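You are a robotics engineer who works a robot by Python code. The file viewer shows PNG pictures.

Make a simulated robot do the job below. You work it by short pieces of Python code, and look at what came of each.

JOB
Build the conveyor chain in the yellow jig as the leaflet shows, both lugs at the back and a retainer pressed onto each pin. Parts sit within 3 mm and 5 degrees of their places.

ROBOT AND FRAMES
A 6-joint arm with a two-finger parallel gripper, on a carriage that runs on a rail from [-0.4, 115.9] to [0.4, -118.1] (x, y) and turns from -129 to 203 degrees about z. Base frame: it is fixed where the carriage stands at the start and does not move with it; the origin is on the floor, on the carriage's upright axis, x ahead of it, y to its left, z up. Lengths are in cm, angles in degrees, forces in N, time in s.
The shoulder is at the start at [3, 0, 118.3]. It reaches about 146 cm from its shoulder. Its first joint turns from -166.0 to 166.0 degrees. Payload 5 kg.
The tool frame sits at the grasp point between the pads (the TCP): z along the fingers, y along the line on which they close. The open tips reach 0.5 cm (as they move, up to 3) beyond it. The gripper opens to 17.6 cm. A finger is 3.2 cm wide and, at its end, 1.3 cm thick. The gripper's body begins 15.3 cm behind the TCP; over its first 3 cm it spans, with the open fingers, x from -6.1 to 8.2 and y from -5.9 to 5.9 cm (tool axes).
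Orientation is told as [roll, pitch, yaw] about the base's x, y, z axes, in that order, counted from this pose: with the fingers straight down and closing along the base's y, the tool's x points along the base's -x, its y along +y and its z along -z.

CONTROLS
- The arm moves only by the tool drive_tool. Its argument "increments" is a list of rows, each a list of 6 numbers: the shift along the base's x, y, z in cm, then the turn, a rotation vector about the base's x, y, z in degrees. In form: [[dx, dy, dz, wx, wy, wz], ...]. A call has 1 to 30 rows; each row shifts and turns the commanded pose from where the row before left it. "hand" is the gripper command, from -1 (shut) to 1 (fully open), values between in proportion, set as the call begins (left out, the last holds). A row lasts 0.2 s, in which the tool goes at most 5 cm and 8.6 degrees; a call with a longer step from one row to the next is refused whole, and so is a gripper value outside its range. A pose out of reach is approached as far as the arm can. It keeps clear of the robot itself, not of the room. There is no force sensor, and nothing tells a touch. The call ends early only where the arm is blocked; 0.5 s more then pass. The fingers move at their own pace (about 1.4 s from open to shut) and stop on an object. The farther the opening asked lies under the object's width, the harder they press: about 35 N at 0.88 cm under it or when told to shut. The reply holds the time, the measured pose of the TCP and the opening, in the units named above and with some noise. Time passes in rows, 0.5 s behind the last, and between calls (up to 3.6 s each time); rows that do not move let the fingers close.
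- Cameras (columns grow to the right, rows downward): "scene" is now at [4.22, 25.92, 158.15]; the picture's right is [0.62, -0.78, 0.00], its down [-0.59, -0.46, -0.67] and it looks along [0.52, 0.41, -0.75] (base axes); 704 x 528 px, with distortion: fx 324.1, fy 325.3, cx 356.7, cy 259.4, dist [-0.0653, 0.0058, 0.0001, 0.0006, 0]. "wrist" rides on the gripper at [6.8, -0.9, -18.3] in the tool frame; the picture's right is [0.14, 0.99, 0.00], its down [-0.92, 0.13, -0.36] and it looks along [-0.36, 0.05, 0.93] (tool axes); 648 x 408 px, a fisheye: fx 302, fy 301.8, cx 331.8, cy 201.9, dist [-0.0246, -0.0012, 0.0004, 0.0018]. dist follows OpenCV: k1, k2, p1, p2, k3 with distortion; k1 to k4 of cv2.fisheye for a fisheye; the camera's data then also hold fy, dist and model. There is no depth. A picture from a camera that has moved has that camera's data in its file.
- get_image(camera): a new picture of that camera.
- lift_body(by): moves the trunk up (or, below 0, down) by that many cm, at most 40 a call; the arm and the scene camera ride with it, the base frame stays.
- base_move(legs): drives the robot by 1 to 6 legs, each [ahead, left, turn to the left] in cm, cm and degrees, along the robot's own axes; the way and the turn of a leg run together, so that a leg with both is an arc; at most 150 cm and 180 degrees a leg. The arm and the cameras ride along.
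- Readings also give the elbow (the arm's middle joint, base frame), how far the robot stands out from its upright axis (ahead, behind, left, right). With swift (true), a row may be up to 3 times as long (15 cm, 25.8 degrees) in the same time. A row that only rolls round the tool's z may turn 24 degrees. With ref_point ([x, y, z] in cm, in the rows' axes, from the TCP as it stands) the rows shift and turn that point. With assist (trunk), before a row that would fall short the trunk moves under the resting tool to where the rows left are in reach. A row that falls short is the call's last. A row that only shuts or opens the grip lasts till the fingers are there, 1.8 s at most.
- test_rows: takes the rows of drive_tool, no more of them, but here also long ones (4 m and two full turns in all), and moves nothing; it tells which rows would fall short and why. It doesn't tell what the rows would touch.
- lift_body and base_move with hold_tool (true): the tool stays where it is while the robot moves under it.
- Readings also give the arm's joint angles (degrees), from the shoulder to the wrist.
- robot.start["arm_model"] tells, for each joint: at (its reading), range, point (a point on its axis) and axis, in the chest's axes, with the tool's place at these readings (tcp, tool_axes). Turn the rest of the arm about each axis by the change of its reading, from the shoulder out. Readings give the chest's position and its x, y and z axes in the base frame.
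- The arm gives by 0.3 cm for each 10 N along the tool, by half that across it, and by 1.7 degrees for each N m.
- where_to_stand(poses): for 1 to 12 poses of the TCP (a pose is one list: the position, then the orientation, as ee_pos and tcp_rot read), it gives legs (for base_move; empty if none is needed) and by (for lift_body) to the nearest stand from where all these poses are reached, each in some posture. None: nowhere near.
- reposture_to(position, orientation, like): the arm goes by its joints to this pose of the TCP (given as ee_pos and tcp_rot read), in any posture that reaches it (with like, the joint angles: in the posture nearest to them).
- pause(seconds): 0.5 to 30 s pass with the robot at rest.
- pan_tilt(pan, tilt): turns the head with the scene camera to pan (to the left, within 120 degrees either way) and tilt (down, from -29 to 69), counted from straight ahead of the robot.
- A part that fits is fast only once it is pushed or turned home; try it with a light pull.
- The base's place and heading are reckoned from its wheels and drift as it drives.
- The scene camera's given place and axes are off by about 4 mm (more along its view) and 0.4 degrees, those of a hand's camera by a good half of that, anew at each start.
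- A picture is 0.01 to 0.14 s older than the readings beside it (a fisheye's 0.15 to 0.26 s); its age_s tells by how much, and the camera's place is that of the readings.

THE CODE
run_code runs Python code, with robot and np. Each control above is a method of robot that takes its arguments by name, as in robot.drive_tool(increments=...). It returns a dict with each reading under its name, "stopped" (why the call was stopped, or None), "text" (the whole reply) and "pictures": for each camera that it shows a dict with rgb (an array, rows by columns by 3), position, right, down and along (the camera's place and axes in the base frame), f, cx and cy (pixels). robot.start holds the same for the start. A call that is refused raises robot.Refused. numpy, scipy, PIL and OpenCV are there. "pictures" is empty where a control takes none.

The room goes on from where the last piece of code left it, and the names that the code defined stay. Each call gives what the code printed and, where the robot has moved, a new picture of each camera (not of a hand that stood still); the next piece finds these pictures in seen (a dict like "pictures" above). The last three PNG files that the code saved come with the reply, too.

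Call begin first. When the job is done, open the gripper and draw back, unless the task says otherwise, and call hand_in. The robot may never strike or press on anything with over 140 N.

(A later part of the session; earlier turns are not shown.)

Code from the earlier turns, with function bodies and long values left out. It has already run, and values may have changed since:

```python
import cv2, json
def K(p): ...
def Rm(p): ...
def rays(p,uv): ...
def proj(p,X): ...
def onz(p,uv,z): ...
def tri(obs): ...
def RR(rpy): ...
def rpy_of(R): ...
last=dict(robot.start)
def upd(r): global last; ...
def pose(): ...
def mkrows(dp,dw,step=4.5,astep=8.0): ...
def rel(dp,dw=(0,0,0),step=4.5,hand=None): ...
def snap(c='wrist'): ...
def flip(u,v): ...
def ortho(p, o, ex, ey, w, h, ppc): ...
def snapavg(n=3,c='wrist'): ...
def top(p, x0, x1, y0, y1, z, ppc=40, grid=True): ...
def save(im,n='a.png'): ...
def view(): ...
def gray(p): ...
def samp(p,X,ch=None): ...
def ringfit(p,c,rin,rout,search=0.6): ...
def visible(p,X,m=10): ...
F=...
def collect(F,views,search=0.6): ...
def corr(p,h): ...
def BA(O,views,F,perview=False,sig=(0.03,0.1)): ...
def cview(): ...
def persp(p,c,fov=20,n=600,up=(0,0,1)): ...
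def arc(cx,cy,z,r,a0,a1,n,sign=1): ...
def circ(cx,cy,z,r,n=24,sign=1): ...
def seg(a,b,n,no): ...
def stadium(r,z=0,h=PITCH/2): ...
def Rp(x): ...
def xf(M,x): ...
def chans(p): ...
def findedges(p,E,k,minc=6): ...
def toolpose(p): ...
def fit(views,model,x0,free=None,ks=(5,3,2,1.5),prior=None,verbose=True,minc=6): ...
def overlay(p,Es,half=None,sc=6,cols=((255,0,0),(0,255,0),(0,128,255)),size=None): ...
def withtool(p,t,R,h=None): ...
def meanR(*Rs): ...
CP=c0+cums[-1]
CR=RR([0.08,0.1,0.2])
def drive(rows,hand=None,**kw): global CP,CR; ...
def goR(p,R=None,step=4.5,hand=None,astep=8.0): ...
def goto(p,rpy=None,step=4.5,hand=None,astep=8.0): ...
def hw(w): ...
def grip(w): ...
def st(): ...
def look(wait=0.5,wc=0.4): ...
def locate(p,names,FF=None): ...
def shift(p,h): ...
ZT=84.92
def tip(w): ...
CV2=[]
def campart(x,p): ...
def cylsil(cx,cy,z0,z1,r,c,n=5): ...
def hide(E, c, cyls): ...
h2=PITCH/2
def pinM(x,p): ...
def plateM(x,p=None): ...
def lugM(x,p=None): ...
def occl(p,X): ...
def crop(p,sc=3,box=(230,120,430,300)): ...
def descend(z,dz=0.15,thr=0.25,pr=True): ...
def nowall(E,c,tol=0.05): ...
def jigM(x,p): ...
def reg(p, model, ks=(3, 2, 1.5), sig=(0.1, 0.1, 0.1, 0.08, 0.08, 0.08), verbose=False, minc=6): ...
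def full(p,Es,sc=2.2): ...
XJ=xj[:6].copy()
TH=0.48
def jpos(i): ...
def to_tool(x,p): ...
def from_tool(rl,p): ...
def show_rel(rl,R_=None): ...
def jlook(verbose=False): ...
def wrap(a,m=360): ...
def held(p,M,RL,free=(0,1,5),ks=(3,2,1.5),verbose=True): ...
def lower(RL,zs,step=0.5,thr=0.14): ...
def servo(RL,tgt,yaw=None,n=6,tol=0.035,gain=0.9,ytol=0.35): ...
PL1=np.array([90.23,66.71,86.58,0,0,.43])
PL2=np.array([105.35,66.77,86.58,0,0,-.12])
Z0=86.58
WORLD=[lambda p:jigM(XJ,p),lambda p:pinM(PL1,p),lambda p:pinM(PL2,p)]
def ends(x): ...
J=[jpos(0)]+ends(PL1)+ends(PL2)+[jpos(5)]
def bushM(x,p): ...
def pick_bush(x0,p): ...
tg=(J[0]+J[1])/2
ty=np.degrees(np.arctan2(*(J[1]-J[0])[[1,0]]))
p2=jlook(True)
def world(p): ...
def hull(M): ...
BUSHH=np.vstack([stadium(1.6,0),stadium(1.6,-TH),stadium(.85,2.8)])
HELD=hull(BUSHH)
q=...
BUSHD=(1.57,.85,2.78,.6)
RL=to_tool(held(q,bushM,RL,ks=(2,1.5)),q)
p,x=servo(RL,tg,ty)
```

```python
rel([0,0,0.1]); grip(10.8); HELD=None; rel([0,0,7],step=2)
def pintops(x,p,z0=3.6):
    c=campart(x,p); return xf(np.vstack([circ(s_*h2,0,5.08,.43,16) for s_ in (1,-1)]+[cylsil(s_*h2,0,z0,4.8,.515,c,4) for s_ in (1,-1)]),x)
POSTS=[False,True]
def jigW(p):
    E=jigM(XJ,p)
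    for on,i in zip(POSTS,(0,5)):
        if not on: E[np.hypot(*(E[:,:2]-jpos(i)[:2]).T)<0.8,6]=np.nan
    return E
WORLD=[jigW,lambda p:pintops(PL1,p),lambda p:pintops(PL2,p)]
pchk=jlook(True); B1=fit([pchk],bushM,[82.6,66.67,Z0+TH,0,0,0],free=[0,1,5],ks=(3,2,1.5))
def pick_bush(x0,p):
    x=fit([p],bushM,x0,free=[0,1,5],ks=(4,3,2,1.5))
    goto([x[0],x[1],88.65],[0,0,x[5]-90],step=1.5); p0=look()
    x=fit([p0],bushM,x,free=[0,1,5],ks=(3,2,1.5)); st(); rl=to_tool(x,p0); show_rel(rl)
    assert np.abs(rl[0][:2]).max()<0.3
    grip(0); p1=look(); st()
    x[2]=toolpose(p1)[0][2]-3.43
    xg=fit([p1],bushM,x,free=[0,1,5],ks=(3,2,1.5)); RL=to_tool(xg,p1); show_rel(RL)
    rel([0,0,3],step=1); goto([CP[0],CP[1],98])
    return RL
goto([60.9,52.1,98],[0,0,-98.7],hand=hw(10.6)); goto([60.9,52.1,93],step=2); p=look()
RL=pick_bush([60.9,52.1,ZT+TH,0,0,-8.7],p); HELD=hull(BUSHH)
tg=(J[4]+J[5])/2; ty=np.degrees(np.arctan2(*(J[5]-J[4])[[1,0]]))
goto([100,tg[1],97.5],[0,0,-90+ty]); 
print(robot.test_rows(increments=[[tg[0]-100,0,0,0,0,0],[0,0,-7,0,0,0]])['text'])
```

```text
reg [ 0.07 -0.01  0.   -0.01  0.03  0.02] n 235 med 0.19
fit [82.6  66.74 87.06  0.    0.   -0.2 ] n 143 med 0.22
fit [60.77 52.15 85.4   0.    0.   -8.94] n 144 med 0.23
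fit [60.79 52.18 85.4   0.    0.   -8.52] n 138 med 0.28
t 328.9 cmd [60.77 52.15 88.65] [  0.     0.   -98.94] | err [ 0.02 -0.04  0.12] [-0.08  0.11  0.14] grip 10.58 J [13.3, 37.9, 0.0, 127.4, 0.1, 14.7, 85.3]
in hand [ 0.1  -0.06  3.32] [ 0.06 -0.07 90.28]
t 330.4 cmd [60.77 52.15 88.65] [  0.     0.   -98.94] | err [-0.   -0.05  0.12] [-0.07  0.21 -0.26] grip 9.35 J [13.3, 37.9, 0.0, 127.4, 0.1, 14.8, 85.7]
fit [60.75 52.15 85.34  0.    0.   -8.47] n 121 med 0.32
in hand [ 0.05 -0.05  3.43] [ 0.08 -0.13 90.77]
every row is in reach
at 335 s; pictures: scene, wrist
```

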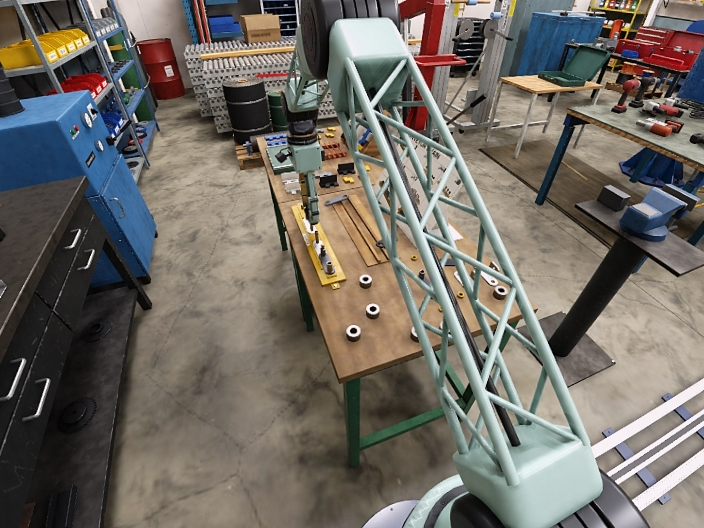

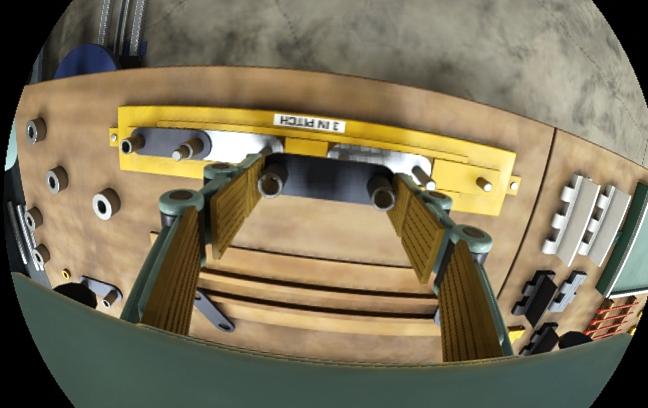

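```python
WORLD.append(lambda p:bushM(B1,p))
goto([tg[0]-0.1,tg[1]-0.03,97.2],step=2.5); goto([tg[0]-0.1,tg[1]-0.03,95.9],step=0.7); q=jlook(True); st()
RL=to_tool(held(q,bushM,RL,ks=(2,1.5)),q); show_rel(RL)
p,x=servo(RL,tg,ty)
p=lower(RL,[-0.25,-0.2,-0.2,-0.3,-0.5])
```

```text
reg [ 0.07 -0.07  0.05  0.    0.04 -0.03] n 301 med 0.19
t 337.8 cmd [112.91  66.72  95.9 ] [  0.     0.   -90.25] | err [-0.06 -0.09  0.18] [-0.4   0.   -0.05] grip 9.35 J [-0.6, 71.9, 0.0, 29.1, -0.3, 79.0, 90.9]
fit [112.93  66.58  92.61  -0.28  -0.12   0.12] n 118 med 0.42
in hand [ 0.06 -0.07  3.43] [ 0.08 -0.13 90.54]
servo [112.92  66.57  92.61  -0.29  -0.11   0.1 ] err [0.09 0.17] -0.35 h [ 0.05 -0.08  0.05 -0.01  0.03 -0.05]
servo [113.05  66.74  92.58  -0.27  -0.08   0.12] err [-0.04  0.01] -0.36 h [ 0.08 -0.07  0.04  0.01  0.03 -0.07]
servo [113.06  66.74  92.61  -0.27  -0.08   0.12] err [-0.05  0.  ] -0.37 h [ 0.1  -0.07  0.06  0.01  0.03 -0.07]
servo [113.01  66.76  92.54  -0.18  -0.06  -0.41] err [-0.01 -0.01] 0.16 h [ 0.13 -0.11 -0.01 -0.01  0.03  0.02]
cmd z 95.65 lag [ 0.18 -0.15  0.07] part [113.02  66.77  92.29  -0.23  -0.07  -0.4 ] w 9.35
cmd z 95.45 lag [ 0.18 -0.16  0.11] part [113.02  66.77  92.13  -0.18  -0.09  -0.39] w 9.35
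cmd z 95.25 lag [ 0.19 -0.16  0.09] part [113.03  66.76  91.91  -0.26  -0.08  -0.38] w 9.35
cmd z 94.95 lag [ 0.21 -0.16  0.12] part [113.05  66.76  91.64  -0.21  -0.05  -0.41] w 9.35
cmd z 94.45 lag [ 0.19 -0.15  0.09] part [113.03  66.76  91.11  -0.24  -0.01  -0.4 ] w 9.35
at 348 s; pictures: scene, wrist
```

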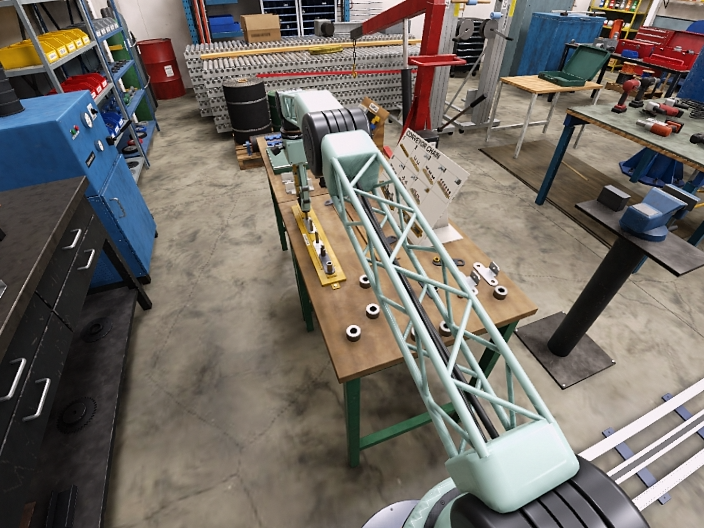

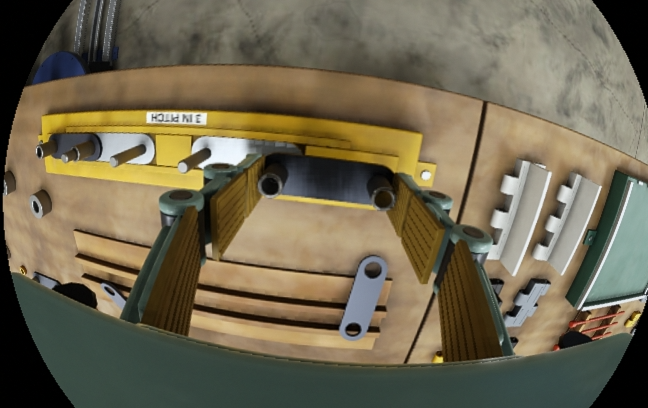

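```python
p=lower(RL,[-0.9,-0.9,-0.25,-0.25,-0.5,-0.6,-0.45])
if from_tool(RL,p)[2]<87.5:
    rel([0.15,0,0]); p=lower(RL,[-0.15,-0.15,-0.1,-0.1])
```

```text
cmd z 93.55 lag [ 0.12 -0.13  0.07] part [112.96  66.79  90.19  -0.24  -0.04  -0.4 ] w 9.35
cmd z 92.65 lag [ 0.18 -0.17  0.09] part [113.03  66.75  89.31  -0.22  -0.08  -0.4 ] w 9.35
cmd z 92.4 lag [ 0.19 -0.17  0.07] part [113.03  66.75  89.04  -0.24  -0.07  -0.41] w 9.35
cmd z 92.15 lag [ 0.2  -0.16  0.08] part [113.04  66.76  88.8   -0.25  -0.09  -0.39] w 9.35
cmd z 91.65 lag [ 0.19 -0.16  0.12] part [113.04  66.76  88.34  -0.24  -0.1   -0.38] w 9.35
cmd z 91.05 lag [ 0.17 -0.2   0.07] part [113.01  66.72  87.69  -0.13   0.06  -0.41] w 9.35
cmd z 90.6 lag [ 0.18 -0.2   0.08] part [113.02  66.72  87.25  -0.19   0.05  -0.44] w 9.35
cmd z 90.45 lag [ 0.1  -0.17  0.11] part [113.08  66.75  87.13  -0.21   0.09  -0.49] w 9.35
cmd z 90.3 lag [ 0.08 -0.17  0.22] part [113.07  66.75  87.09  -0.12  -0.06  -0.45] w 9.35
cmd z 90.2 lag [ 0.09 -0.18  0.31] part [113.08  66.75  87.08  -0.12  -0.02  -0.42] w 9.35
contact
at 359 s; pictures: scene, wrist
```

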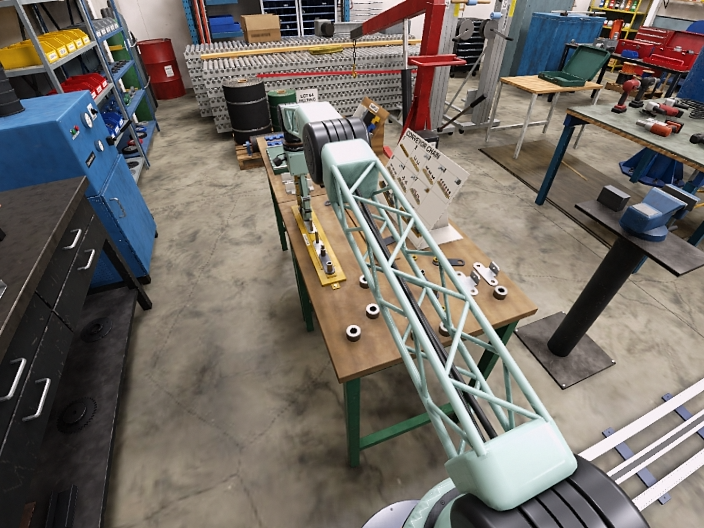

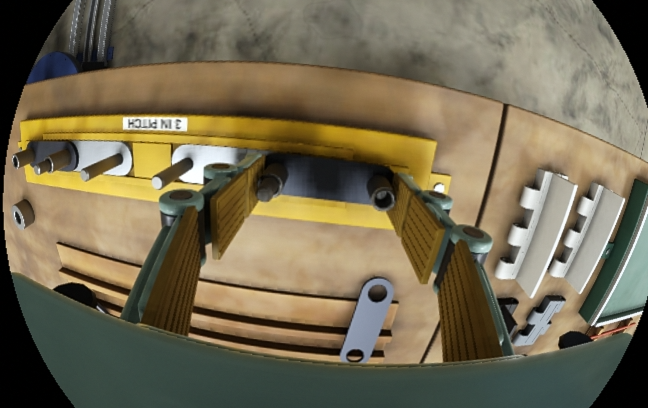

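```python
rel([0,0,0.2]); grip(10.8); HELD=None; rel([0,0,6],step=2); POSTS[1]=False
WORLD=[jigW]
VS=[]
goto([104,66.7,97],hand=hw(17.6)); VS.append(jlook())
goto([94,66.7,97]); VS.append(jlook())
goto([98,68,97],[0,-25,-90]); VS.append(jlook())
for xx in (108,98,86):
    goto([xx,65.5,97],[0,0,0]); VS.append(jlook())
PL1=fit(VS,pintops,PL1,free=[0,1,5],ks=(2,1.5)); PL2=fit(VS,pintops,PL2,free=[0,1,5],ks=(2,1.5))
B1=fit(VS,bushM,B1,free=[0,1,2,5],ks=(2,1.5)); B3=fit(VS,bushM,[113.07,66.74,Z0+TH,0,0,-.3],free=[0,1,2,5],ks=(2,1.5))
J=[jpos(0)]+ends(PL1)+ends(PL2)+[jpos(5)]; print(np.array(J))
save(full(VS[2],[jigW(VS[2])],2.4))
```

```text
fit [90.2  66.74 86.58  0.    0.   -0.03] n 248 med 0.27
fit [105.43  66.8   86.58   0.     0.    -0.05] n 247 med 0.29
fit [82.61 66.75 87.17  0.    0.   -0.07] n 597 med 0.29
fit [113.07  66.76  87.16   0.     0.    -0.26] n 735 med 0.26
[[ 78.76  66.71  86.02]
 [ 86.39  66.74  86.58]
 [ 94.01  66.74  86.58]
 [101.62  66.8   86.58]
 [109.24  66.8   86.58]
 [116.86  66.73  86.02]]
at 373 s; pictures: scene, wrist, a.png
```

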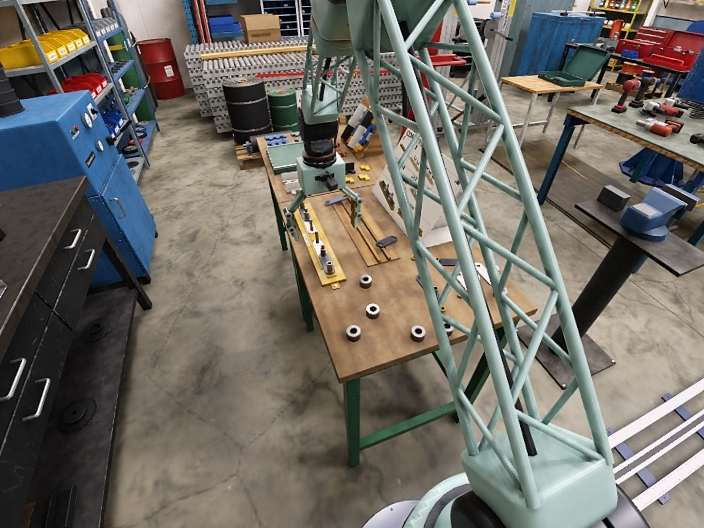

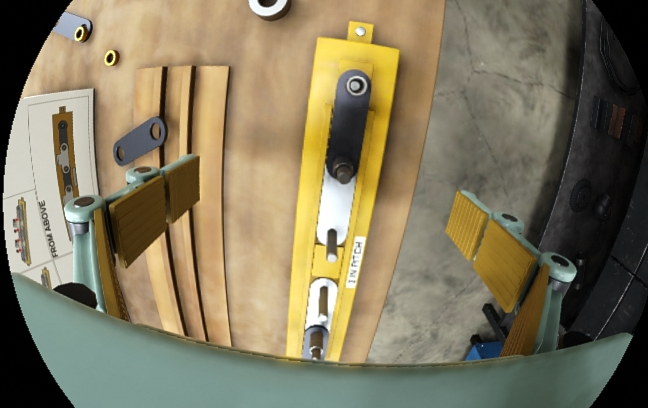

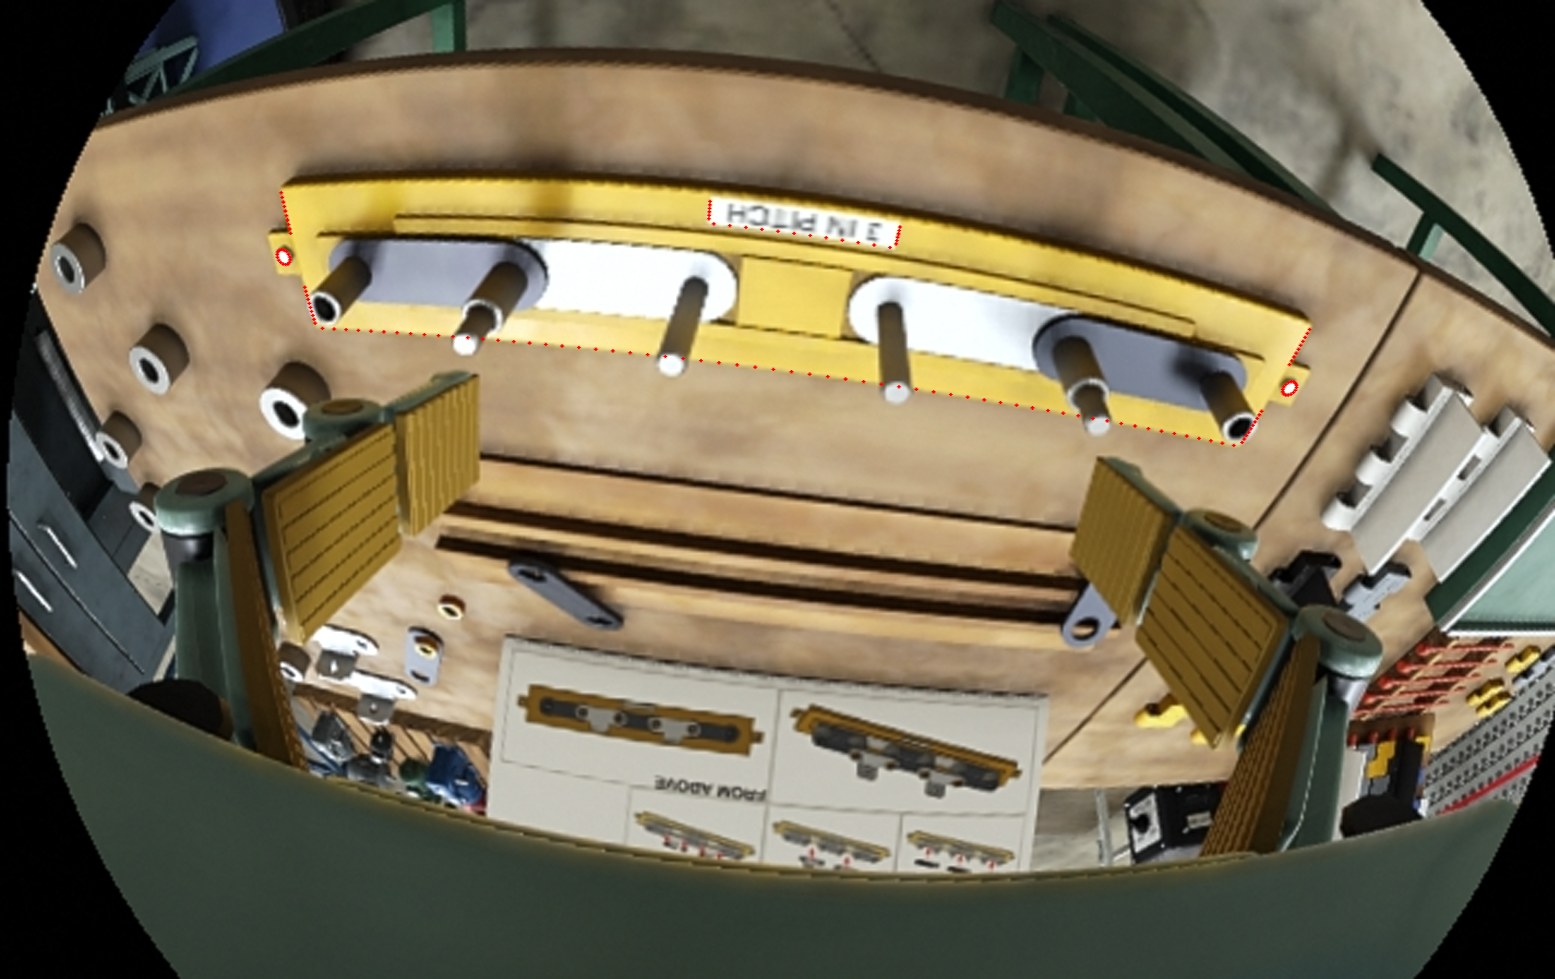

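```python
B1[2]=B3[2]=Z0+TH+0.08
WORLD=[jigW,lambda p:pintops(PL1,p),lambda p:pintops(PL2,p),lambda p:bushM(B1,p),lambda p:bushM(B3,p)]
goto([70,50,98],[0,0,-60],hand=hw(10.6)); goto([63.2,40.1,98],[0,0,-88.3]); goto([63.2,40.1,93],step=2); p=look()
RL=pick_bush([63.2,40.1,ZT+TH,0,0,1.7],p); HELD=hull(BUSHH)
tg=(J[2]+J[3])/2; ty=np.degrees(np.arctan2(*(J[3]-J[2])[[1,0]]))
goto([76,55,98]); goto([tg[0]-0.1,tg[1],97.5],[0,0,-90+ty-0.4]); goto([tg[0]-0.1,tg[1],95.9],step=0.7); q=jlook(True); st()
RL=to_tool(held(q,bushM,RL,ks=(2,1.5)),q); show_rel(RL)
p,x=servo(RL,tg,ty)
p=lower(RL,[-0.25,-0.2,-0.2,-0.3,-0.5])
```

```text
fit [63.15 40.17 85.4   0.    0.    1.67] n 143 med 0.25
fit [63.12 40.23 85.4   0.    0.    1.79] n 136 med 0.34
t 379.6 cmd [63.15 40.17 88.65] [  0.     0.   -88.33] | err [-0.1  -0.18  0.01] [-0.5   0.09  0.03] grip 10.55 J [22.9, 40.2, 0.0, 119.7, -1.1, 19.9, 66.3]
in hand [ 0.21 -0.    3.27] [ 0.43 -0.08 90.06]
t 381.1 cmd [63.15 40.17 88.65] [  0.     0.   -88.33] | err [-0.09 -0.18  0.02] [-0.5   0.09  0.03] grip 9.39 J [22.9, 40.2, 0.0, 119.7, -1.1, 19.9, 66.2]
fit [63.08 40.16 85.24  0.    0.    1.65] n 118 med 0.36
in hand [ 0.15 -0.06  3.43] [ 0.44 -0.07 89.92]
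reg [ 0.11 -0.03  0.01 -0.03  0.02 -0.02] n 379 med 0.21
t 388.0 cmd [97.72 66.77 95.9 ] [  0.    0.  -89.9] | err [-0.14 -0.13  0.12] [-0.2 -0.  -0.2] grip 9.39 J [-0.6, 52.9, 0.0, 73.7, -0.1, 53.5, 90.6]
fit [97.73 66.75 92.53  0.22 -0.02 -0.03] n 122 med 0.34
in hand [ 0.13 -0.05  3.43] [ 0.44 -0.07 90.11]
servo [97.72 66.74 92.52  0.23 -0.01 -0.02] err [0.1  0.03] 0.52 h [ 0.1  -0.04 -0.   -0.02  0.03 -0.01]
servo [97.85 66.78 92.56  0.33  0.    0.46] err [-0.03 -0.01] 0.04 h [ 0.07  0.    0.03 -0.07 -0.06 -0.04]
cmd z 95.65 lag [ 0.1  -0.15  0.11] part [97.85 66.77 92.33  0.35  0.01  0.46] w 9.39
cmd z 95.45 lag [ 0.17 -0.16  0.15] part [97.92 66.77 92.17  0.31  0.03  0.47] w 9.39
cmd z 95.25 lag [ 0.17 -0.16  0.12] part [97.91 66.77 91.95  0.33  0.06  0.48] w 9.39
cmd z 94.95 lag [ 0.13 -0.18  0.06] part [97.87 66.74 91.58  0.3   0.03  0.44] w 9.39
cmd z 94.45 lag [ 0.12 -0.19  0.1 ] part [97.87 66.73 91.12  0.32  0.04  0.47] w 9.39
at 395 s; pictures: scene, wrist
```

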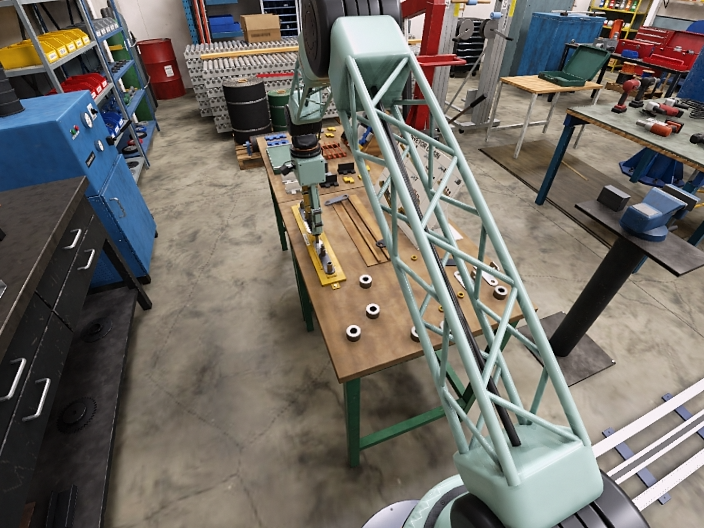

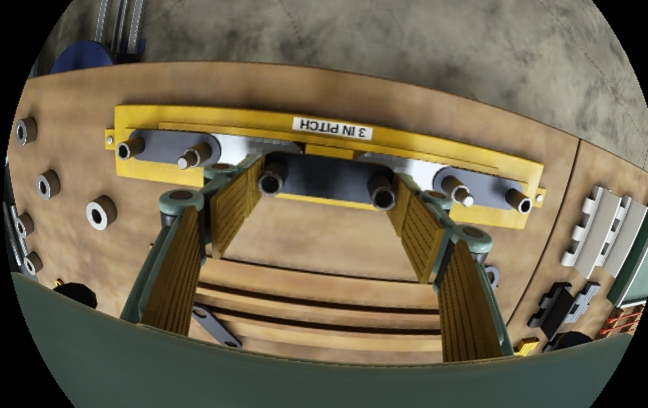

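```python
rel([-0.03,0,0]); p=lower(RL,[-0.9,-0.9,-0.9,-0.7,-0.4,-0.2,-0.15,-0.1])
assert from_tool(RL,p)[2]<87.2
rel([0,0,0.1]); grip(10.8); HELD=None; rel([0,0,6],step=2)
WORLD=[jigW]
VS=[]
goto([104,66.7,97],hand=hw(17.6)); VS.append(jlook())
goto([91,66.7,97]); VS.append(jlook())
for xx in (110,100,88):
    goto([xx,65.5,97],[0,0,0]); VS.append(jlook())
PL1=fit(VS,pintops,PL1,free=[0,1,5],ks=(2,1.5)); PL2=fit(VS,pintops,PL2,free=[0,1,5],ks=(2,1.5))
B1=fit(VS,bushM,B1,free=[0,1,2,5],ks=(2,1.5)); B3=fit(VS,bushM,B3,free=[0,1,2,5],ks=(2,1.5)); B2=fit(VS,bushM,[97.83,66.76,Z0+TH+.08,0,0,.3],free=[0,1,2,5],ks=(2,1.5))
BJ=ends(B1)+ends(B2)+ends(B3); print(np.array(BJ))
```

```text
cmd z 93.55 lag [ 0.18 -0.2   0.1 ] part [97.89 66.72 90.22  0.33  0.05  0.46] w 9.39
cmd z 92.65 lag [ 0.08 -0.17  0.08] part [97.8  66.74 89.3   0.18 -0.04  0.45] w 9.39
cmd z 91.75 lag [ 0.1  -0.18  0.08] part [97.81 66.74 88.4   0.26 -0.01  0.47] w 9.39
cmd z 91.05 lag [ 0.11 -0.19  0.11] part [97.83 66.74 87.74  0.29 -0.02  0.5 ] w 9.39
cmd z 90.65 lag [ 0.14 -0.19  0.08] part [97.85 66.74 87.3   0.3   0.    0.48] w 9.39
cmd z 90.45 lag [ 0.14 -0.18  0.11] part [97.85 66.74 87.13  0.23 -0.01  0.49] w 9.39
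cmd z 90.3 lag [ 0.15 -0.18  0.15] part [97.86 66.74 87.03  0.23 -0.01  0.48] w 9.39
cmd z 90.2 lag [ 0.15 -0.18  0.25] part [97.86 66.74 87.02  0.17 -0.01  0.48] w 9.39
contact
fit [90.22 66.76 86.58  0.    0.   -0.03] n 182 med 0.29
fit [105.45  66.8   86.58   0.     0.    -0.07] n 212 med 0.34
fit [82.62 66.76 87.16  0.    0.   -0.06] n 490 med 0.25
fit [113.07  66.76  87.13   0.     0.    -0.31] n 625 med 0.26
fit [97.86 66.8  87.16  0.    0.    0.41] n 693 med 0.32
[[ 78.81  66.76  87.16]
 [ 86.43  66.75  87.16]
 [ 94.05  66.77  87.16]
 [101.67  66.83  87.16]
 [109.26  66.78  87.13]
 [116.88  66.74  87.13]]
at 416 s; pictures: scene, wrist
```

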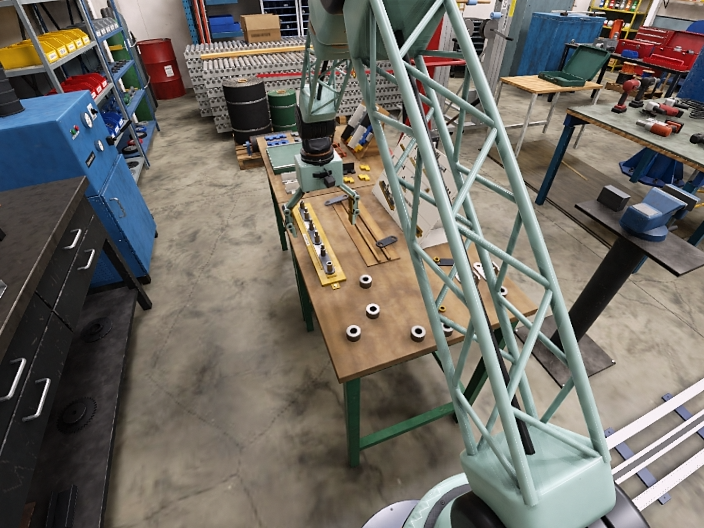

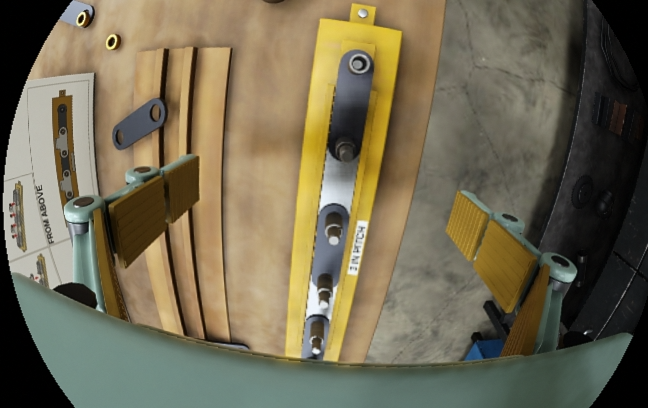

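```python
def rollM(x,p):
    ro,ri=x[6:8] if len(x)>6 else ROLD
    c=campart(x,p)
    return xf(np.vstack([circ(0,0,0,ro,48),circ(0,0,0,ri,32,-1),cylsil(0,0,-1.8,-0.3,ro,c,4)]),x)
for n in ['ro1','ro2','ro3','ro4','ro5','ro6']:
    fit([p for p in CV2 if visible(p,F[n][0],15)],rollM,list(F[n][0])+[0,0,0,1.9,.95],free=[0,1,2,6,7],ks=(2,1.5))
for n in ['ret1','ret2','ret3','ret4']:
    fit([p for p in CV2 if visible(p,F[n][0],12)],lambda x,p:xf(np.vstack([circ(0,0,0,x[6],32),circ(0,0,0,x[7],24,-1)]),x),list(F[n][0])+[0,0,0,1.0,.55],free=[0,1,2,6,7],ks=(2,1.5))
def bushtops(p):
    out=[]
    for i,b in enumerate(BJ):
        E=np.vstack([circ(b[0],b[1],89.94,.85,24),circ(b[0],b[1],89.94,.6,20,-1)])
        if 0<i<5: E=hide(E[:24],p['position'],[(b[0],b[1],89.95,91.7,.52)])
        out.append(E)
    return np.vstack(out)
WORLD=[jigW,lambda p:pintops(PL1,p),lambda p:pintops(PL2,p),bushtops]
```

```text
fit [52.44 21.24 87.22  0.    0.    0.    1.87  0.91] n 528 med 0.16
fit [59.47 59.87 87.12  0.    0.    0.    1.87  0.9 ] n 788 med 0.21
fit [54.4  67.5  87.15  0.    0.    0.    1.9   0.88] n 704 med 0.21
fit [71.06 57.53 87.12  0.    0.    0.    1.87  0.91] n 792 med 0.23
fit [47.09 43.54 87.15  0.    0.    0.    1.86  0.91] n 703 med 0.19
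fit [48.29 51.5  87.14  0.    0.    0.    1.87  0.9 ] n 781 med 0.17
fit [56.42 32.55 85.7   0.    0.    0.    0.95  0.58] n 616 med 0.17
fit [53.8  40.58 85.64  0.    0.    0.    0.95  0.59] n 672 med 0.14
fit [76.29 37.84 85.69  0.    0.    0.    0.97  0.57] n 448 med 0.15
fit [72.33 31.6  86.22  0.    0.    0.    0.97  0.56] n 448 med 0.13
at 416 s; pictures: none, as the robot has not moved
```

```python
ROLD=(1.875,.91); RH=2.25; ZR=87.16
ROLH=np.vstack([circ(0,0,0,1.9),circ(0,0,-RH,1.9)])
def pick_roller(c,pitch,yaw=0):
    R=RR([0,pitch,yaw]); a=R[:,2]; hc=0.4+1.6*abs(np.sin(np.radians(pitch)))
    def tcp(c): return np.array([c[0],c[1],ZT+1.3])+a*((1.3-hc)/abs(a[2])-3.0)
    g=tcp(c); goR([g[0],g[1],98],R,hand=hw(5.6)); goR(g+[0,0,3.5],step=2.5); p=look()
    x=fit([p],rollM,[c[0],c[1],ZR,0,0,0],free=[0,1],ks=(4,3,2,1.5)); g=tcp(x)
    goR(g-[0,0,0.05],step=1.2); p0=look(); x=fit([p0],rollM,x,free=[0,1],ks=(3,2,1.5)); st()
    d=tcp(x)-toolpose(p0)[0]; print('off',d); assert np.abs(d[:2]).max()<0.35
    grip(0); p1=look(); st(); assert 3.5<last['grip_width']<4.0
    x[2]=ZR+(toolpose(p1)[0][2]-(CP[2]+0.1))*0.7
    x=fit([p1],rollM,x,free=[0,1],ks=(3,2,1.5)); RL=to_tool(x,p1); show_rel(RL)
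    print('free z',fit([p1],rollM,x,free=[0,1,2],ks=(1.5,1.5),verbose=False))
    rel([0,0,3],step=1); goto([CP[0],CP[1],98])
    return RL
def tcp_for(RL,c): return np.array(c,float)-CR@RL[0]
def refit(q,M,RL,free=(0,1)):
    R=to_tool(held(q,M,RL,free=free,ks=(2,1.5)),q); show_rel(R); return R
goto([78,60,98])
RL=pick_roller(F['ro4'][0],-10); HELD=hull(ROLH)
b=BJ[5]; g=tcp_for(RL,[b[0]-0.1,b[1],89.94+RH+0.45])
goto([g[0],g[1],98]); goto(g+[0,0,1.5],step=2); goto(g,step=0.7); q=jlook(True); st()
RL=refit(q,rollM,RL)
save(full(q,[world(q),rollM(from_tool(RL,q),q)],2.4))
```

```text
fit [71.01 57.61 87.16  0.    0.    0.  ] n 87 med 0.33
fit [70.98 57.6  87.16  0.    0.    0.  ] n 86 med 0.31
t 421.9 cmd [70.59 57.61 88.5 ] [ -0. -10.  -0.] | err [ 0.05 -0.19  0.04] [-0.3  -0.2   0.05] grip 5.55 J [7.5, 39.6, 0.0, 123.8, 8.9, 6.5, -16.5]
off [-0.07  0.11  0.  ]
t 423.4 cmd [70.59 57.61 88.5 ] [ -0. -10.  -0.] | err [ 0.05 -0.19  0.04] [-0.3  -0.2   0.05] grip 3.74 J [7.5, 39.6, 0.0, 123.9, 9.0, 6.4, -16.5]
fit [71.01 57.39 87.12  0.    0.    0.  ] n 67 med 0.35
in hand [-0.11 -0.09  1.47] [ 0.32 10.22 -0.01]
free z [70.89 57.37 87.34  0.    0.    0.  ]
reg [-0.01 -0.05 -0.07 -0.01 -0.    0.02] n 67 med 0.18
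t 431.8 cmd [116.42  66.83  94.07] [ -0. -10.  -0.] | err [ 0.2  -0.15  0.14] [-0.1  -0.3  -0.02] grip 3.74 J [-0.6, 68.0, 0.0, 41.1, -0.1, 60.5, 0.5]
fit [116.89  66.61  92.67   0.25  -0.1   -0.03] n 69 med 0.33
in hand [-0.12 -0.1   1.47] [ 0.32 10.22 -0.01]
at 432 s; pictures: scene, wrist, a.png
```

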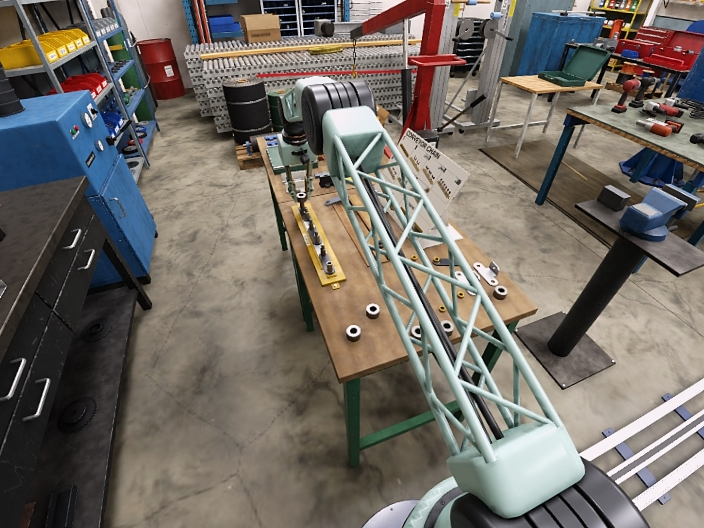

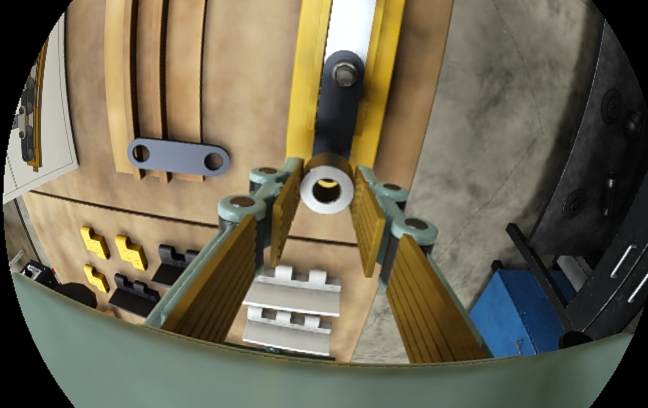

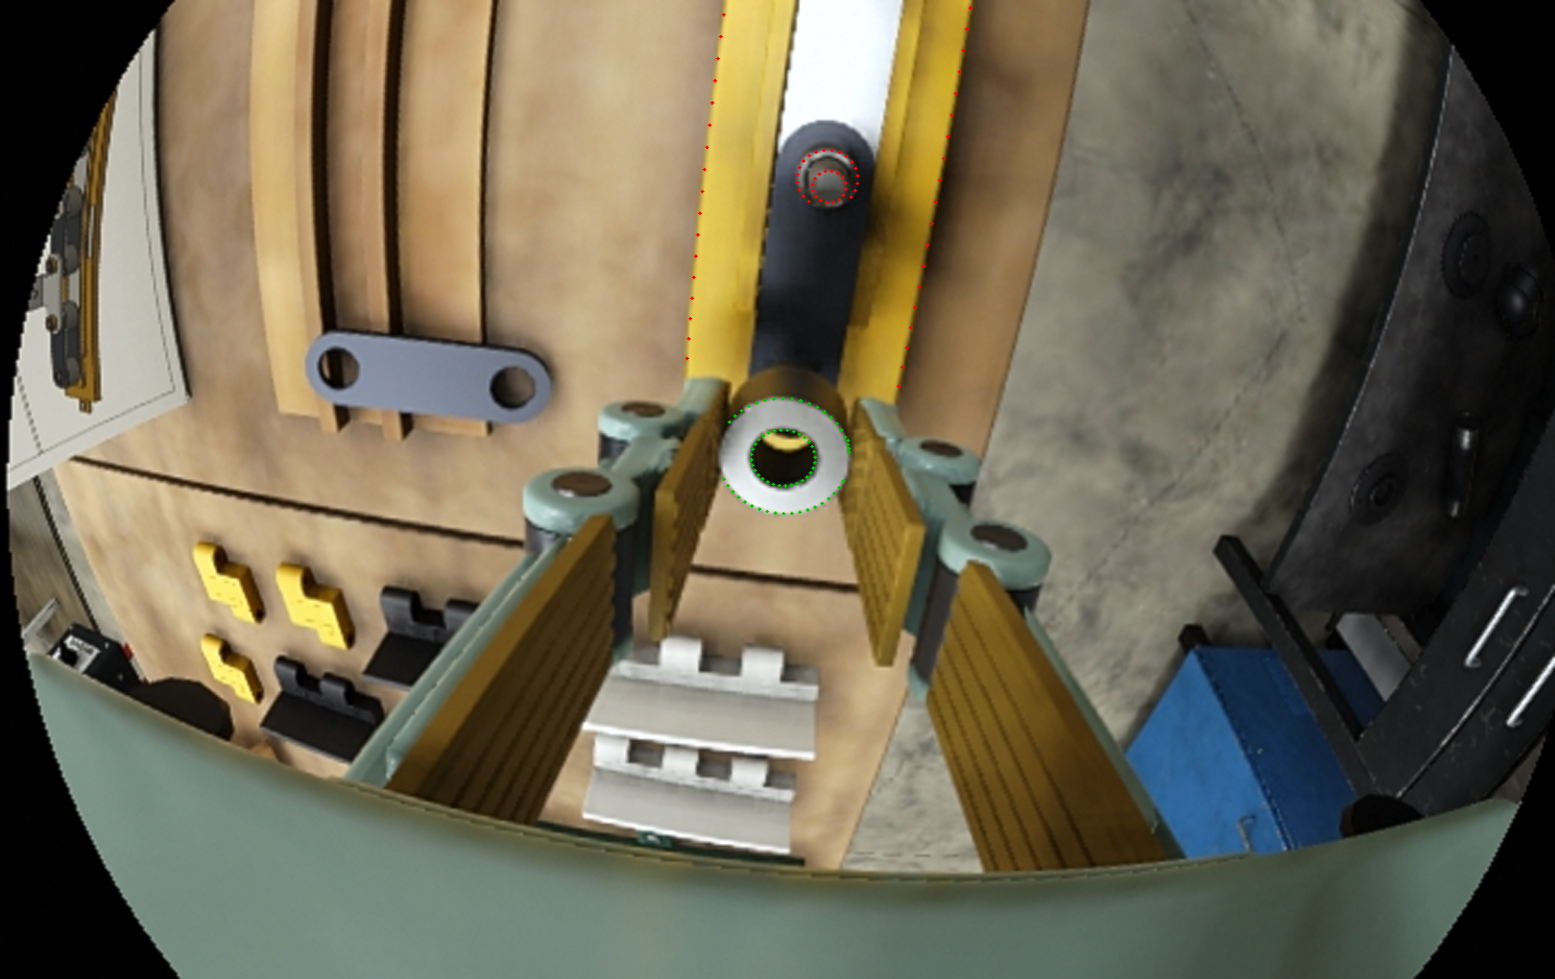

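```python
ROLLED=[False]*6
def linkedges(p):
    out=[]
    for B in (B1,B2,B3):
        x=B.copy(); x[2]=Z0+TH; c=campart(x,p); E=xf(nowall(stadium(1.58),c,0.08),x)
        out.append(E)
    E=np.vstack(out)
    return hide(E,p['position'],[(b[0],b[1],87.1,89.3 if r_ else 89.94,1.95 if r_ else .86) for b,r_ in zip(BJ,ROLLED)]+[(b[0],b[1],89.9,91.7,.52) for b in BJ[1:5]])
WORLD=[jigW,lambda p:pintops(PL1,p),lambda p:pintops(PL2,p),bushtops,linkedges]
rel([0,0,-0.15])
p,x=servo(RL,BJ[5])
p=lower(RL,[-0.2,-0.2,-0.2,-0.2,-0.4])
```

```text
servo [116.9   66.61  92.52   0.28  -0.1    0.01] err [-0.02  0.12] 0 h [ 0.   -0.09 -0.09 -0.03 -0.    0.02]
servo [116.86  66.64  92.48   0.31  -0.1    0.02] err [0.02 0.1 ] 0 h [-0.01 -0.13 -0.11 -0.   -0.01  0.03]
servo [116.88  66.76  92.47   0.29  -0.07  -0.02] err [ 0.   -0.02] 0 h [ 0.03 -0.09 -0.07 -0.01 -0.    0.03]
cmd z 93.72 lag [ 0.08 -0.17 -0.01] part [116.89  66.77  92.28   0.31  -0.12  -0.01] w 3.74
cmd z 93.52 lag [ 0.09 -0.17 -0.02] part [116.89  66.76  92.07   0.29  -0.07  -0.03] w 3.74
cmd z 93.32 lag [ 0.08 -0.17 -0.06] part [116.89  66.77  91.84   0.31  -0.12  -0.05] w 3.74
cmd z 93.12 lag [ 0.09 -0.17 -0.04] part [116.89  66.76  91.65   0.26  -0.09  -0.03] w 3.74
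cmd z 92.72 lag [ 0.1  -0.17 -0.09] part [116.9   66.76  91.2    0.31  -0.1   -0.04] w 3.74
at 441 s; pictures: scene, wrist
```

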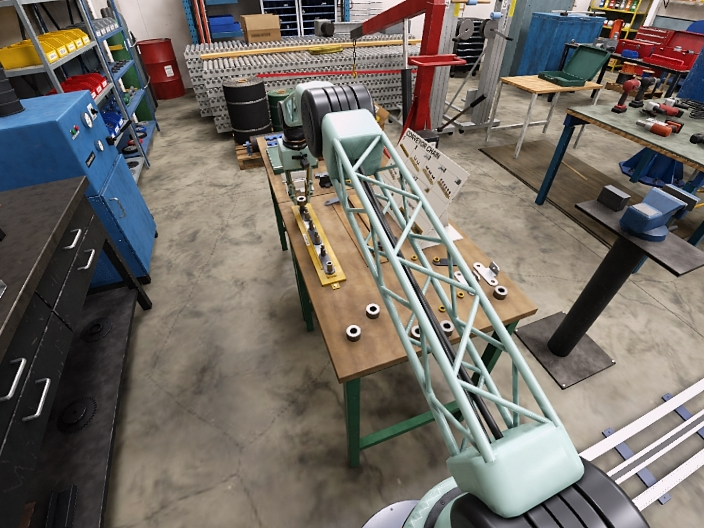

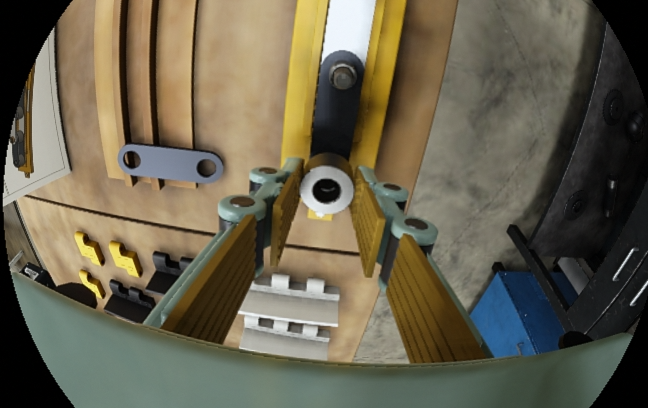

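```python
p=lower(RL,[-0.7,-0.6,-0.35,-0.2,-0.15,-0.15])
assert from_tool(RL,p)[2]<89.5
rel([0,0,0.08]); grip(5.4); HELD=None; ROLLED[5]=True; rel([0,0,3],step=1.5); goto([CP[0]-3,CP[1],98])
RL=pick_roller(F['ro2'][0],0); HELD=hull(ROLH)
def over(i,dx=-0.1):
    global RL
    b=BJ[i]; g=tcp_for(RL,[b[0]+dx,b[1]+0.05,91.66+RH+0.6])
    goto([g[0],g[1],98]); goto(g,step=1.2); q=jlook(True); st()
    RL=refit(q,rollM,RL); return q
q=over(4); print(from_tool(RL,q))
```

```text
cmd z 92.02 lag [ 0.11 -0.16  0.  ] part [116.91  66.77  90.6    0.25  -0.17  -0.02] w 3.74
cmd z 91.42 lag [ 0.14 -0.17 -0.  ] part [116.94  66.76  89.99   0.3   -0.13   0.  ] w 3.74
cmd z 91.07 lag [ 0.06 -0.15 -0.01] part [116.86  66.78  89.64   0.3   -0.18   0.01] w 3.74
cmd z 90.87 lag [ 0.07 -0.16  0.  ] part [116.87  66.78  89.44   0.29  -0.14   0.  ] w 3.74
cmd z 90.72 lag [ 0.08 -0.16  0.02] part [116.88  66.78  89.31   0.3   -0.16   0.01] w 3.74
cmd z 90.57 lag [ 0.08 -0.16  0.1 ] part [116.89  66.77  89.25   0.21  -0.15   0.01] w 3.74
fit [59.41 59.91 87.16  0.    0.    0.  ] n 87 med 0.35
fit [59.39 59.85 87.16  0.    0.    0.  ] n 87 med 0.25
t 455.8 cmd [59.4  59.91 88.27] [ 0. -0.  0.] | err [ 0.19 -0.19  0.24] [-0.1 -0.2 -0. ] grip 5.57 J [5.9, 37.5, 0.0, 130.9, -0.5, 11.4, -5.6]
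off [-0.1   0.04 -0.06]
t 457.0 cmd [59.4  59.91 88.27] [ 0. -0.  0.] | err [ 0.19 -0.19  0.24] [-0.1 -0.2 -0. ] grip 3.79 J [6.0, 37.5, 0.0, 130.9, -0.3, 11.4, -5.8]
fit [59.39 59.75 87.17  0.    0.    0.  ] n 72 med 0.28
in hand [ 0.11 -0.06  1.21] [0.03 0.2  0.03]
free z [59.3  59.74 87.36  0.    0.    0.  ]
reg [ 0.09  0.01  0.06  0.02 -0.03  0.04] n 242 med 0.28
t 463.1 cmd [109.27  66.89  95.72] [ 0. -0.  0.] | err [ 0.23 -0.2   0.19] [-0.1 -0.2 -0.1] grip 3.79 J [-0.6, 65.3, 0.0, 44.7, -0.1, 69.7, 0.5]
fit [109.43  66.72  94.64  -0.06  -0.04   0.01] n 73 med 0.35
in hand [ 0.09 -0.06  1.21] [0.03 0.2  0.03]
[109.43  66.72  94.64  -0.06  -0.03   0.01]
at 463 s; pictures: scene, wrist
```

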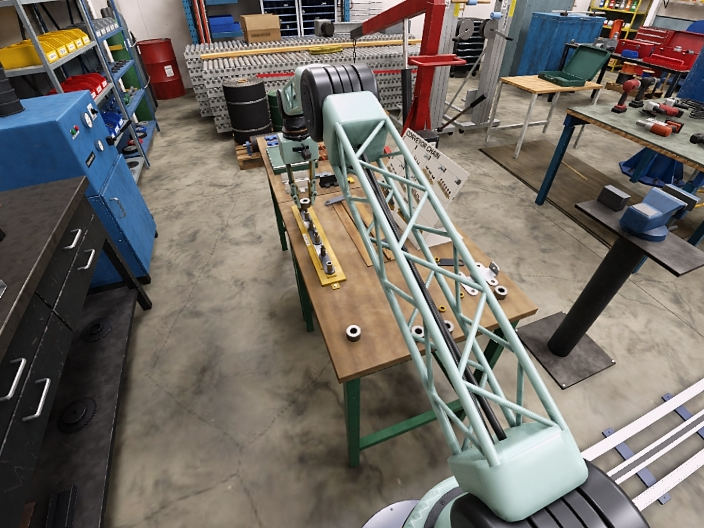

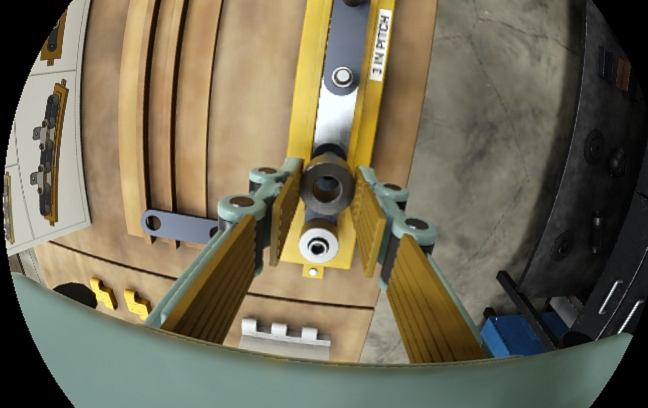

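```python
def seat_roller(i,q):
    global HELD
    x=from_tool(RL,q); e=BJ[i][:2]-x[:2]; rel([e[0],e[1],0]); rel([0,0,92.55-x[2]],step=0.7)
    p,x=servo(RL,BJ[i])
    p=lower(RL,[-0.25,-0.25,-0.3])
    assert from_tool(RL,p)[2]<91.9,'caught'
    p=lower(RL,[-1.0,-0.9]); z=from_tool(RL,p)[2]; assert z<90.0
    p=lower(RL,[89.45-z,-0.15,-0.12]); assert from_tool(RL,p)[2]<89.45
    grip(5.4); HELD=None; ROLLED[i]=True; rel([0,0,4],step=1.5); goto([CP[0],CP[1],98])
seat_roller(4,q)
RL=pick_roller(F['ro3'][0],10); HELD=hull(ROLH); q=over(3)
```

```text
servo [109.23  66.71  92.55  -0.07  -0.01   0.03] err [0.04 0.07] 0 h [ 0.07 -0.05  0.02  0.01 -0.04  0.05]
servo [109.21  66.81  92.54  -0.07  -0.03   0.05] err [ 0.06 -0.03] 0 h [ 0.05 -0.08  0.01  0.   -0.03  0.04]
servo [109.24  66.82  92.6   -0.07  -0.03   0.05] err [ 0.02 -0.04] 0 h [ 0.03 -0.06  0.04  0.01 -0.04  0.04]
servo [109.31  66.75  92.54  -0.12  -0.03   0.01] err [-0.05  0.03] 0 h [ 0.07 -0.06  0.03  0.01 -0.04  0.04]
servo [109.23  66.8   92.58  -0.09  -0.02   0.05] err [ 0.04 -0.01] 0 h [ 0.04 -0.06  0.01  0.01 -0.03  0.06]
servo [109.31  66.76  92.53  -0.05  -0.07   0.01] err [-0.05  0.02] 0 h [-0.09  0.03 -0.06  0.01 -0.02  0.05]
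Traceback (most recent call last):
  File "code53", line 11, in <module>
    seat_roller(4,q)
    ~~~~~~~~~~~^^^^^
  File "code53", line 5, in seat_roller
    p,x=servo(RL,BJ[i])
        ~~~~~^^^^^^^^^^
  File "code36", line 17, in servo
    if i==n-1: raise RuntimeError('servo did not settle')
               ^^^^^^^^^^^^^^^^^^^^^^^^^^^^^^^^^^^^^^^^^^
RuntimeError: servo did not settle
at 472 s; pictures: scene, wrist
```

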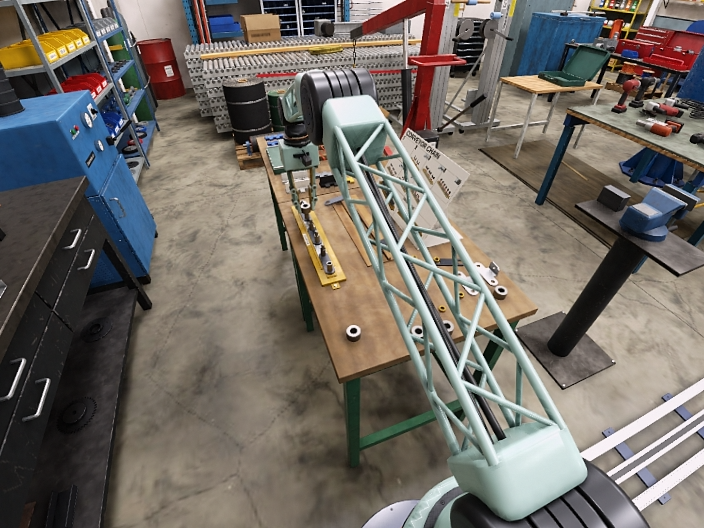

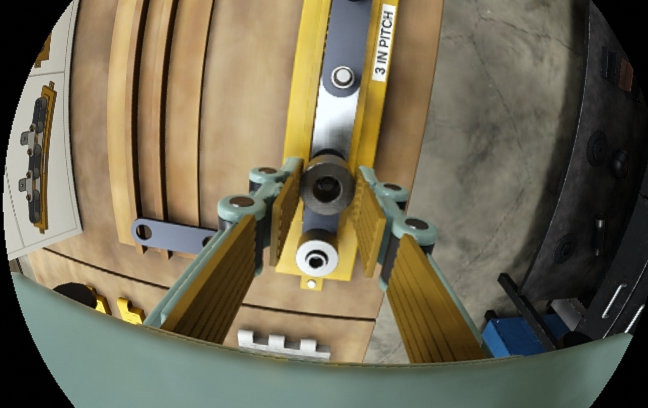

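```python
def seat_roller(i,q=None):
    global HELD
    if q is not None:
        x=from_tool(RL,q); e=BJ[i][:2]-x[:2]; rel([e[0],e[1],0]); rel([0,0,92.55-x[2]],step=0.7)
    p,x=servo(RL,BJ[i],tol=0.055,gain=0.75)
    p=lower(RL,[-0.25,-0.25,-0.3])
    assert from_tool(RL,p)[2]<91.9,'caught'
    p=lower(RL,[-1.0,-0.9]); z=from_tool(RL,p)[2]; assert z<90.0
    p=lower(RL,[89.45-z,-0.15,-0.12]); assert from_tool(RL,p)[2]<89.45
    grip(5.4); HELD=None; ROLLED[i]=True; rel([0,0,4],step=1.5); goto([CP[0],CP[1],98])
seat_roller(4)
RL=pick_roller(F['ro3'][0],10); HELD=hull(ROLH); q=over(3)
```

```text
servo [109.31  66.77  92.53  -0.06  -0.07   0.03] err [-0.05  0.01] 0 h [-0.09  0.03 -0.06  0.   -0.02  0.06]
cmd z 93.39 lag [ 0.2  -0.13  0.12] part [109.32  66.77  92.29  -0.06  -0.05   0.03] w 3.79
cmd z 93.14 lag [ 0.14 -0.11  0.12] part [109.26  66.79  92.04  -0.09  -0.02   0.03] w 3.79
cmd z 92.84 lag [ 0.13 -0.12  0.09] part [109.25  66.79  91.71  -0.06  -0.05   0.03] w 3.79
cmd z 91.84 lag [ 0.13 -0.16  0.09] part [109.25  66.74  90.71  -0.06  -0.05   0.05] w 3.79
cmd z 90.94 lag [ 0.16 -0.16  0.13] part [109.28  66.74  89.85  -0.05  -0.06   0.04] w 3.79
cmd z 90.54 lag [ 0.17 -0.17  0.14] part [109.29  66.74  89.46  -0.08  -0.04   0.05] w 3.79
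cmd z 90.39 lag [ 0.17 -0.16  0.18] part [109.29  66.75  89.35  -0.02  -0.08   0.05] w 3.79
cmd z 90.27 lag [ 0.17 -0.16  0.29] part [109.29  66.75  89.34   0.04  -0.08   0.04] w 3.79
contact
fit [54.25 67.55 87.16  0.    0.    0.  ] n 69 med 0.41
fit [54.22 67.56 87.16  0.    0.    0.  ] n 72 med 0.33
t 489.8 cmd [54.66 67.55 88.5 ] [ 0. 10.  0.] | err [ 0.1  -0.14  0.24] [ 0.  -0.3  0.1] grip 5.62 J [-1.6, 37.9, 0.0, 130.0, 0.6, 21.8, 1.0]
off [-0.15  0.07 -0.06]
t 491.0 cmd [54.66 67.55 88.5 ] [ 0. 10.  0.] | err [ 0.11 -0.14  0.25] [-0.1  -0.3   0.12] grip 3.81 J [-1.7, 37.9, 0.0, 130.0, 0.5, 21.8, 1.1]
fit [54.23 67.42 87.17  0.    0.    0.  ] n 64 med 0.42
in hand [ 0.3  -0.07  1.52] [ 0.07 -9.69  0.  ]
free z [54.32 67.45 86.52  0.    0.    0.  ]
reg [ 0.06 -0.04  0.03  0.03 -0.05  0.01] n 326 med 0.27
t 496.7 cmd [102.13  66.94  95.95] [ 0. 10.  0.] | err [ 0.31 -0.21  0.14] [-0.1  -0.3   0.02] grip 3.81 J [-0.6, 63.5, 0.0, 49.4, 0.0, 76.8, 0.5]
fit [101.77  66.74  94.6    0.03  -0.07  -0.05] n 66 med 0.35
in hand [ 0.33 -0.07  1.52] [ 0.07 -9.69  0.  ]
at 497 s; pictures: scene, wrist
```

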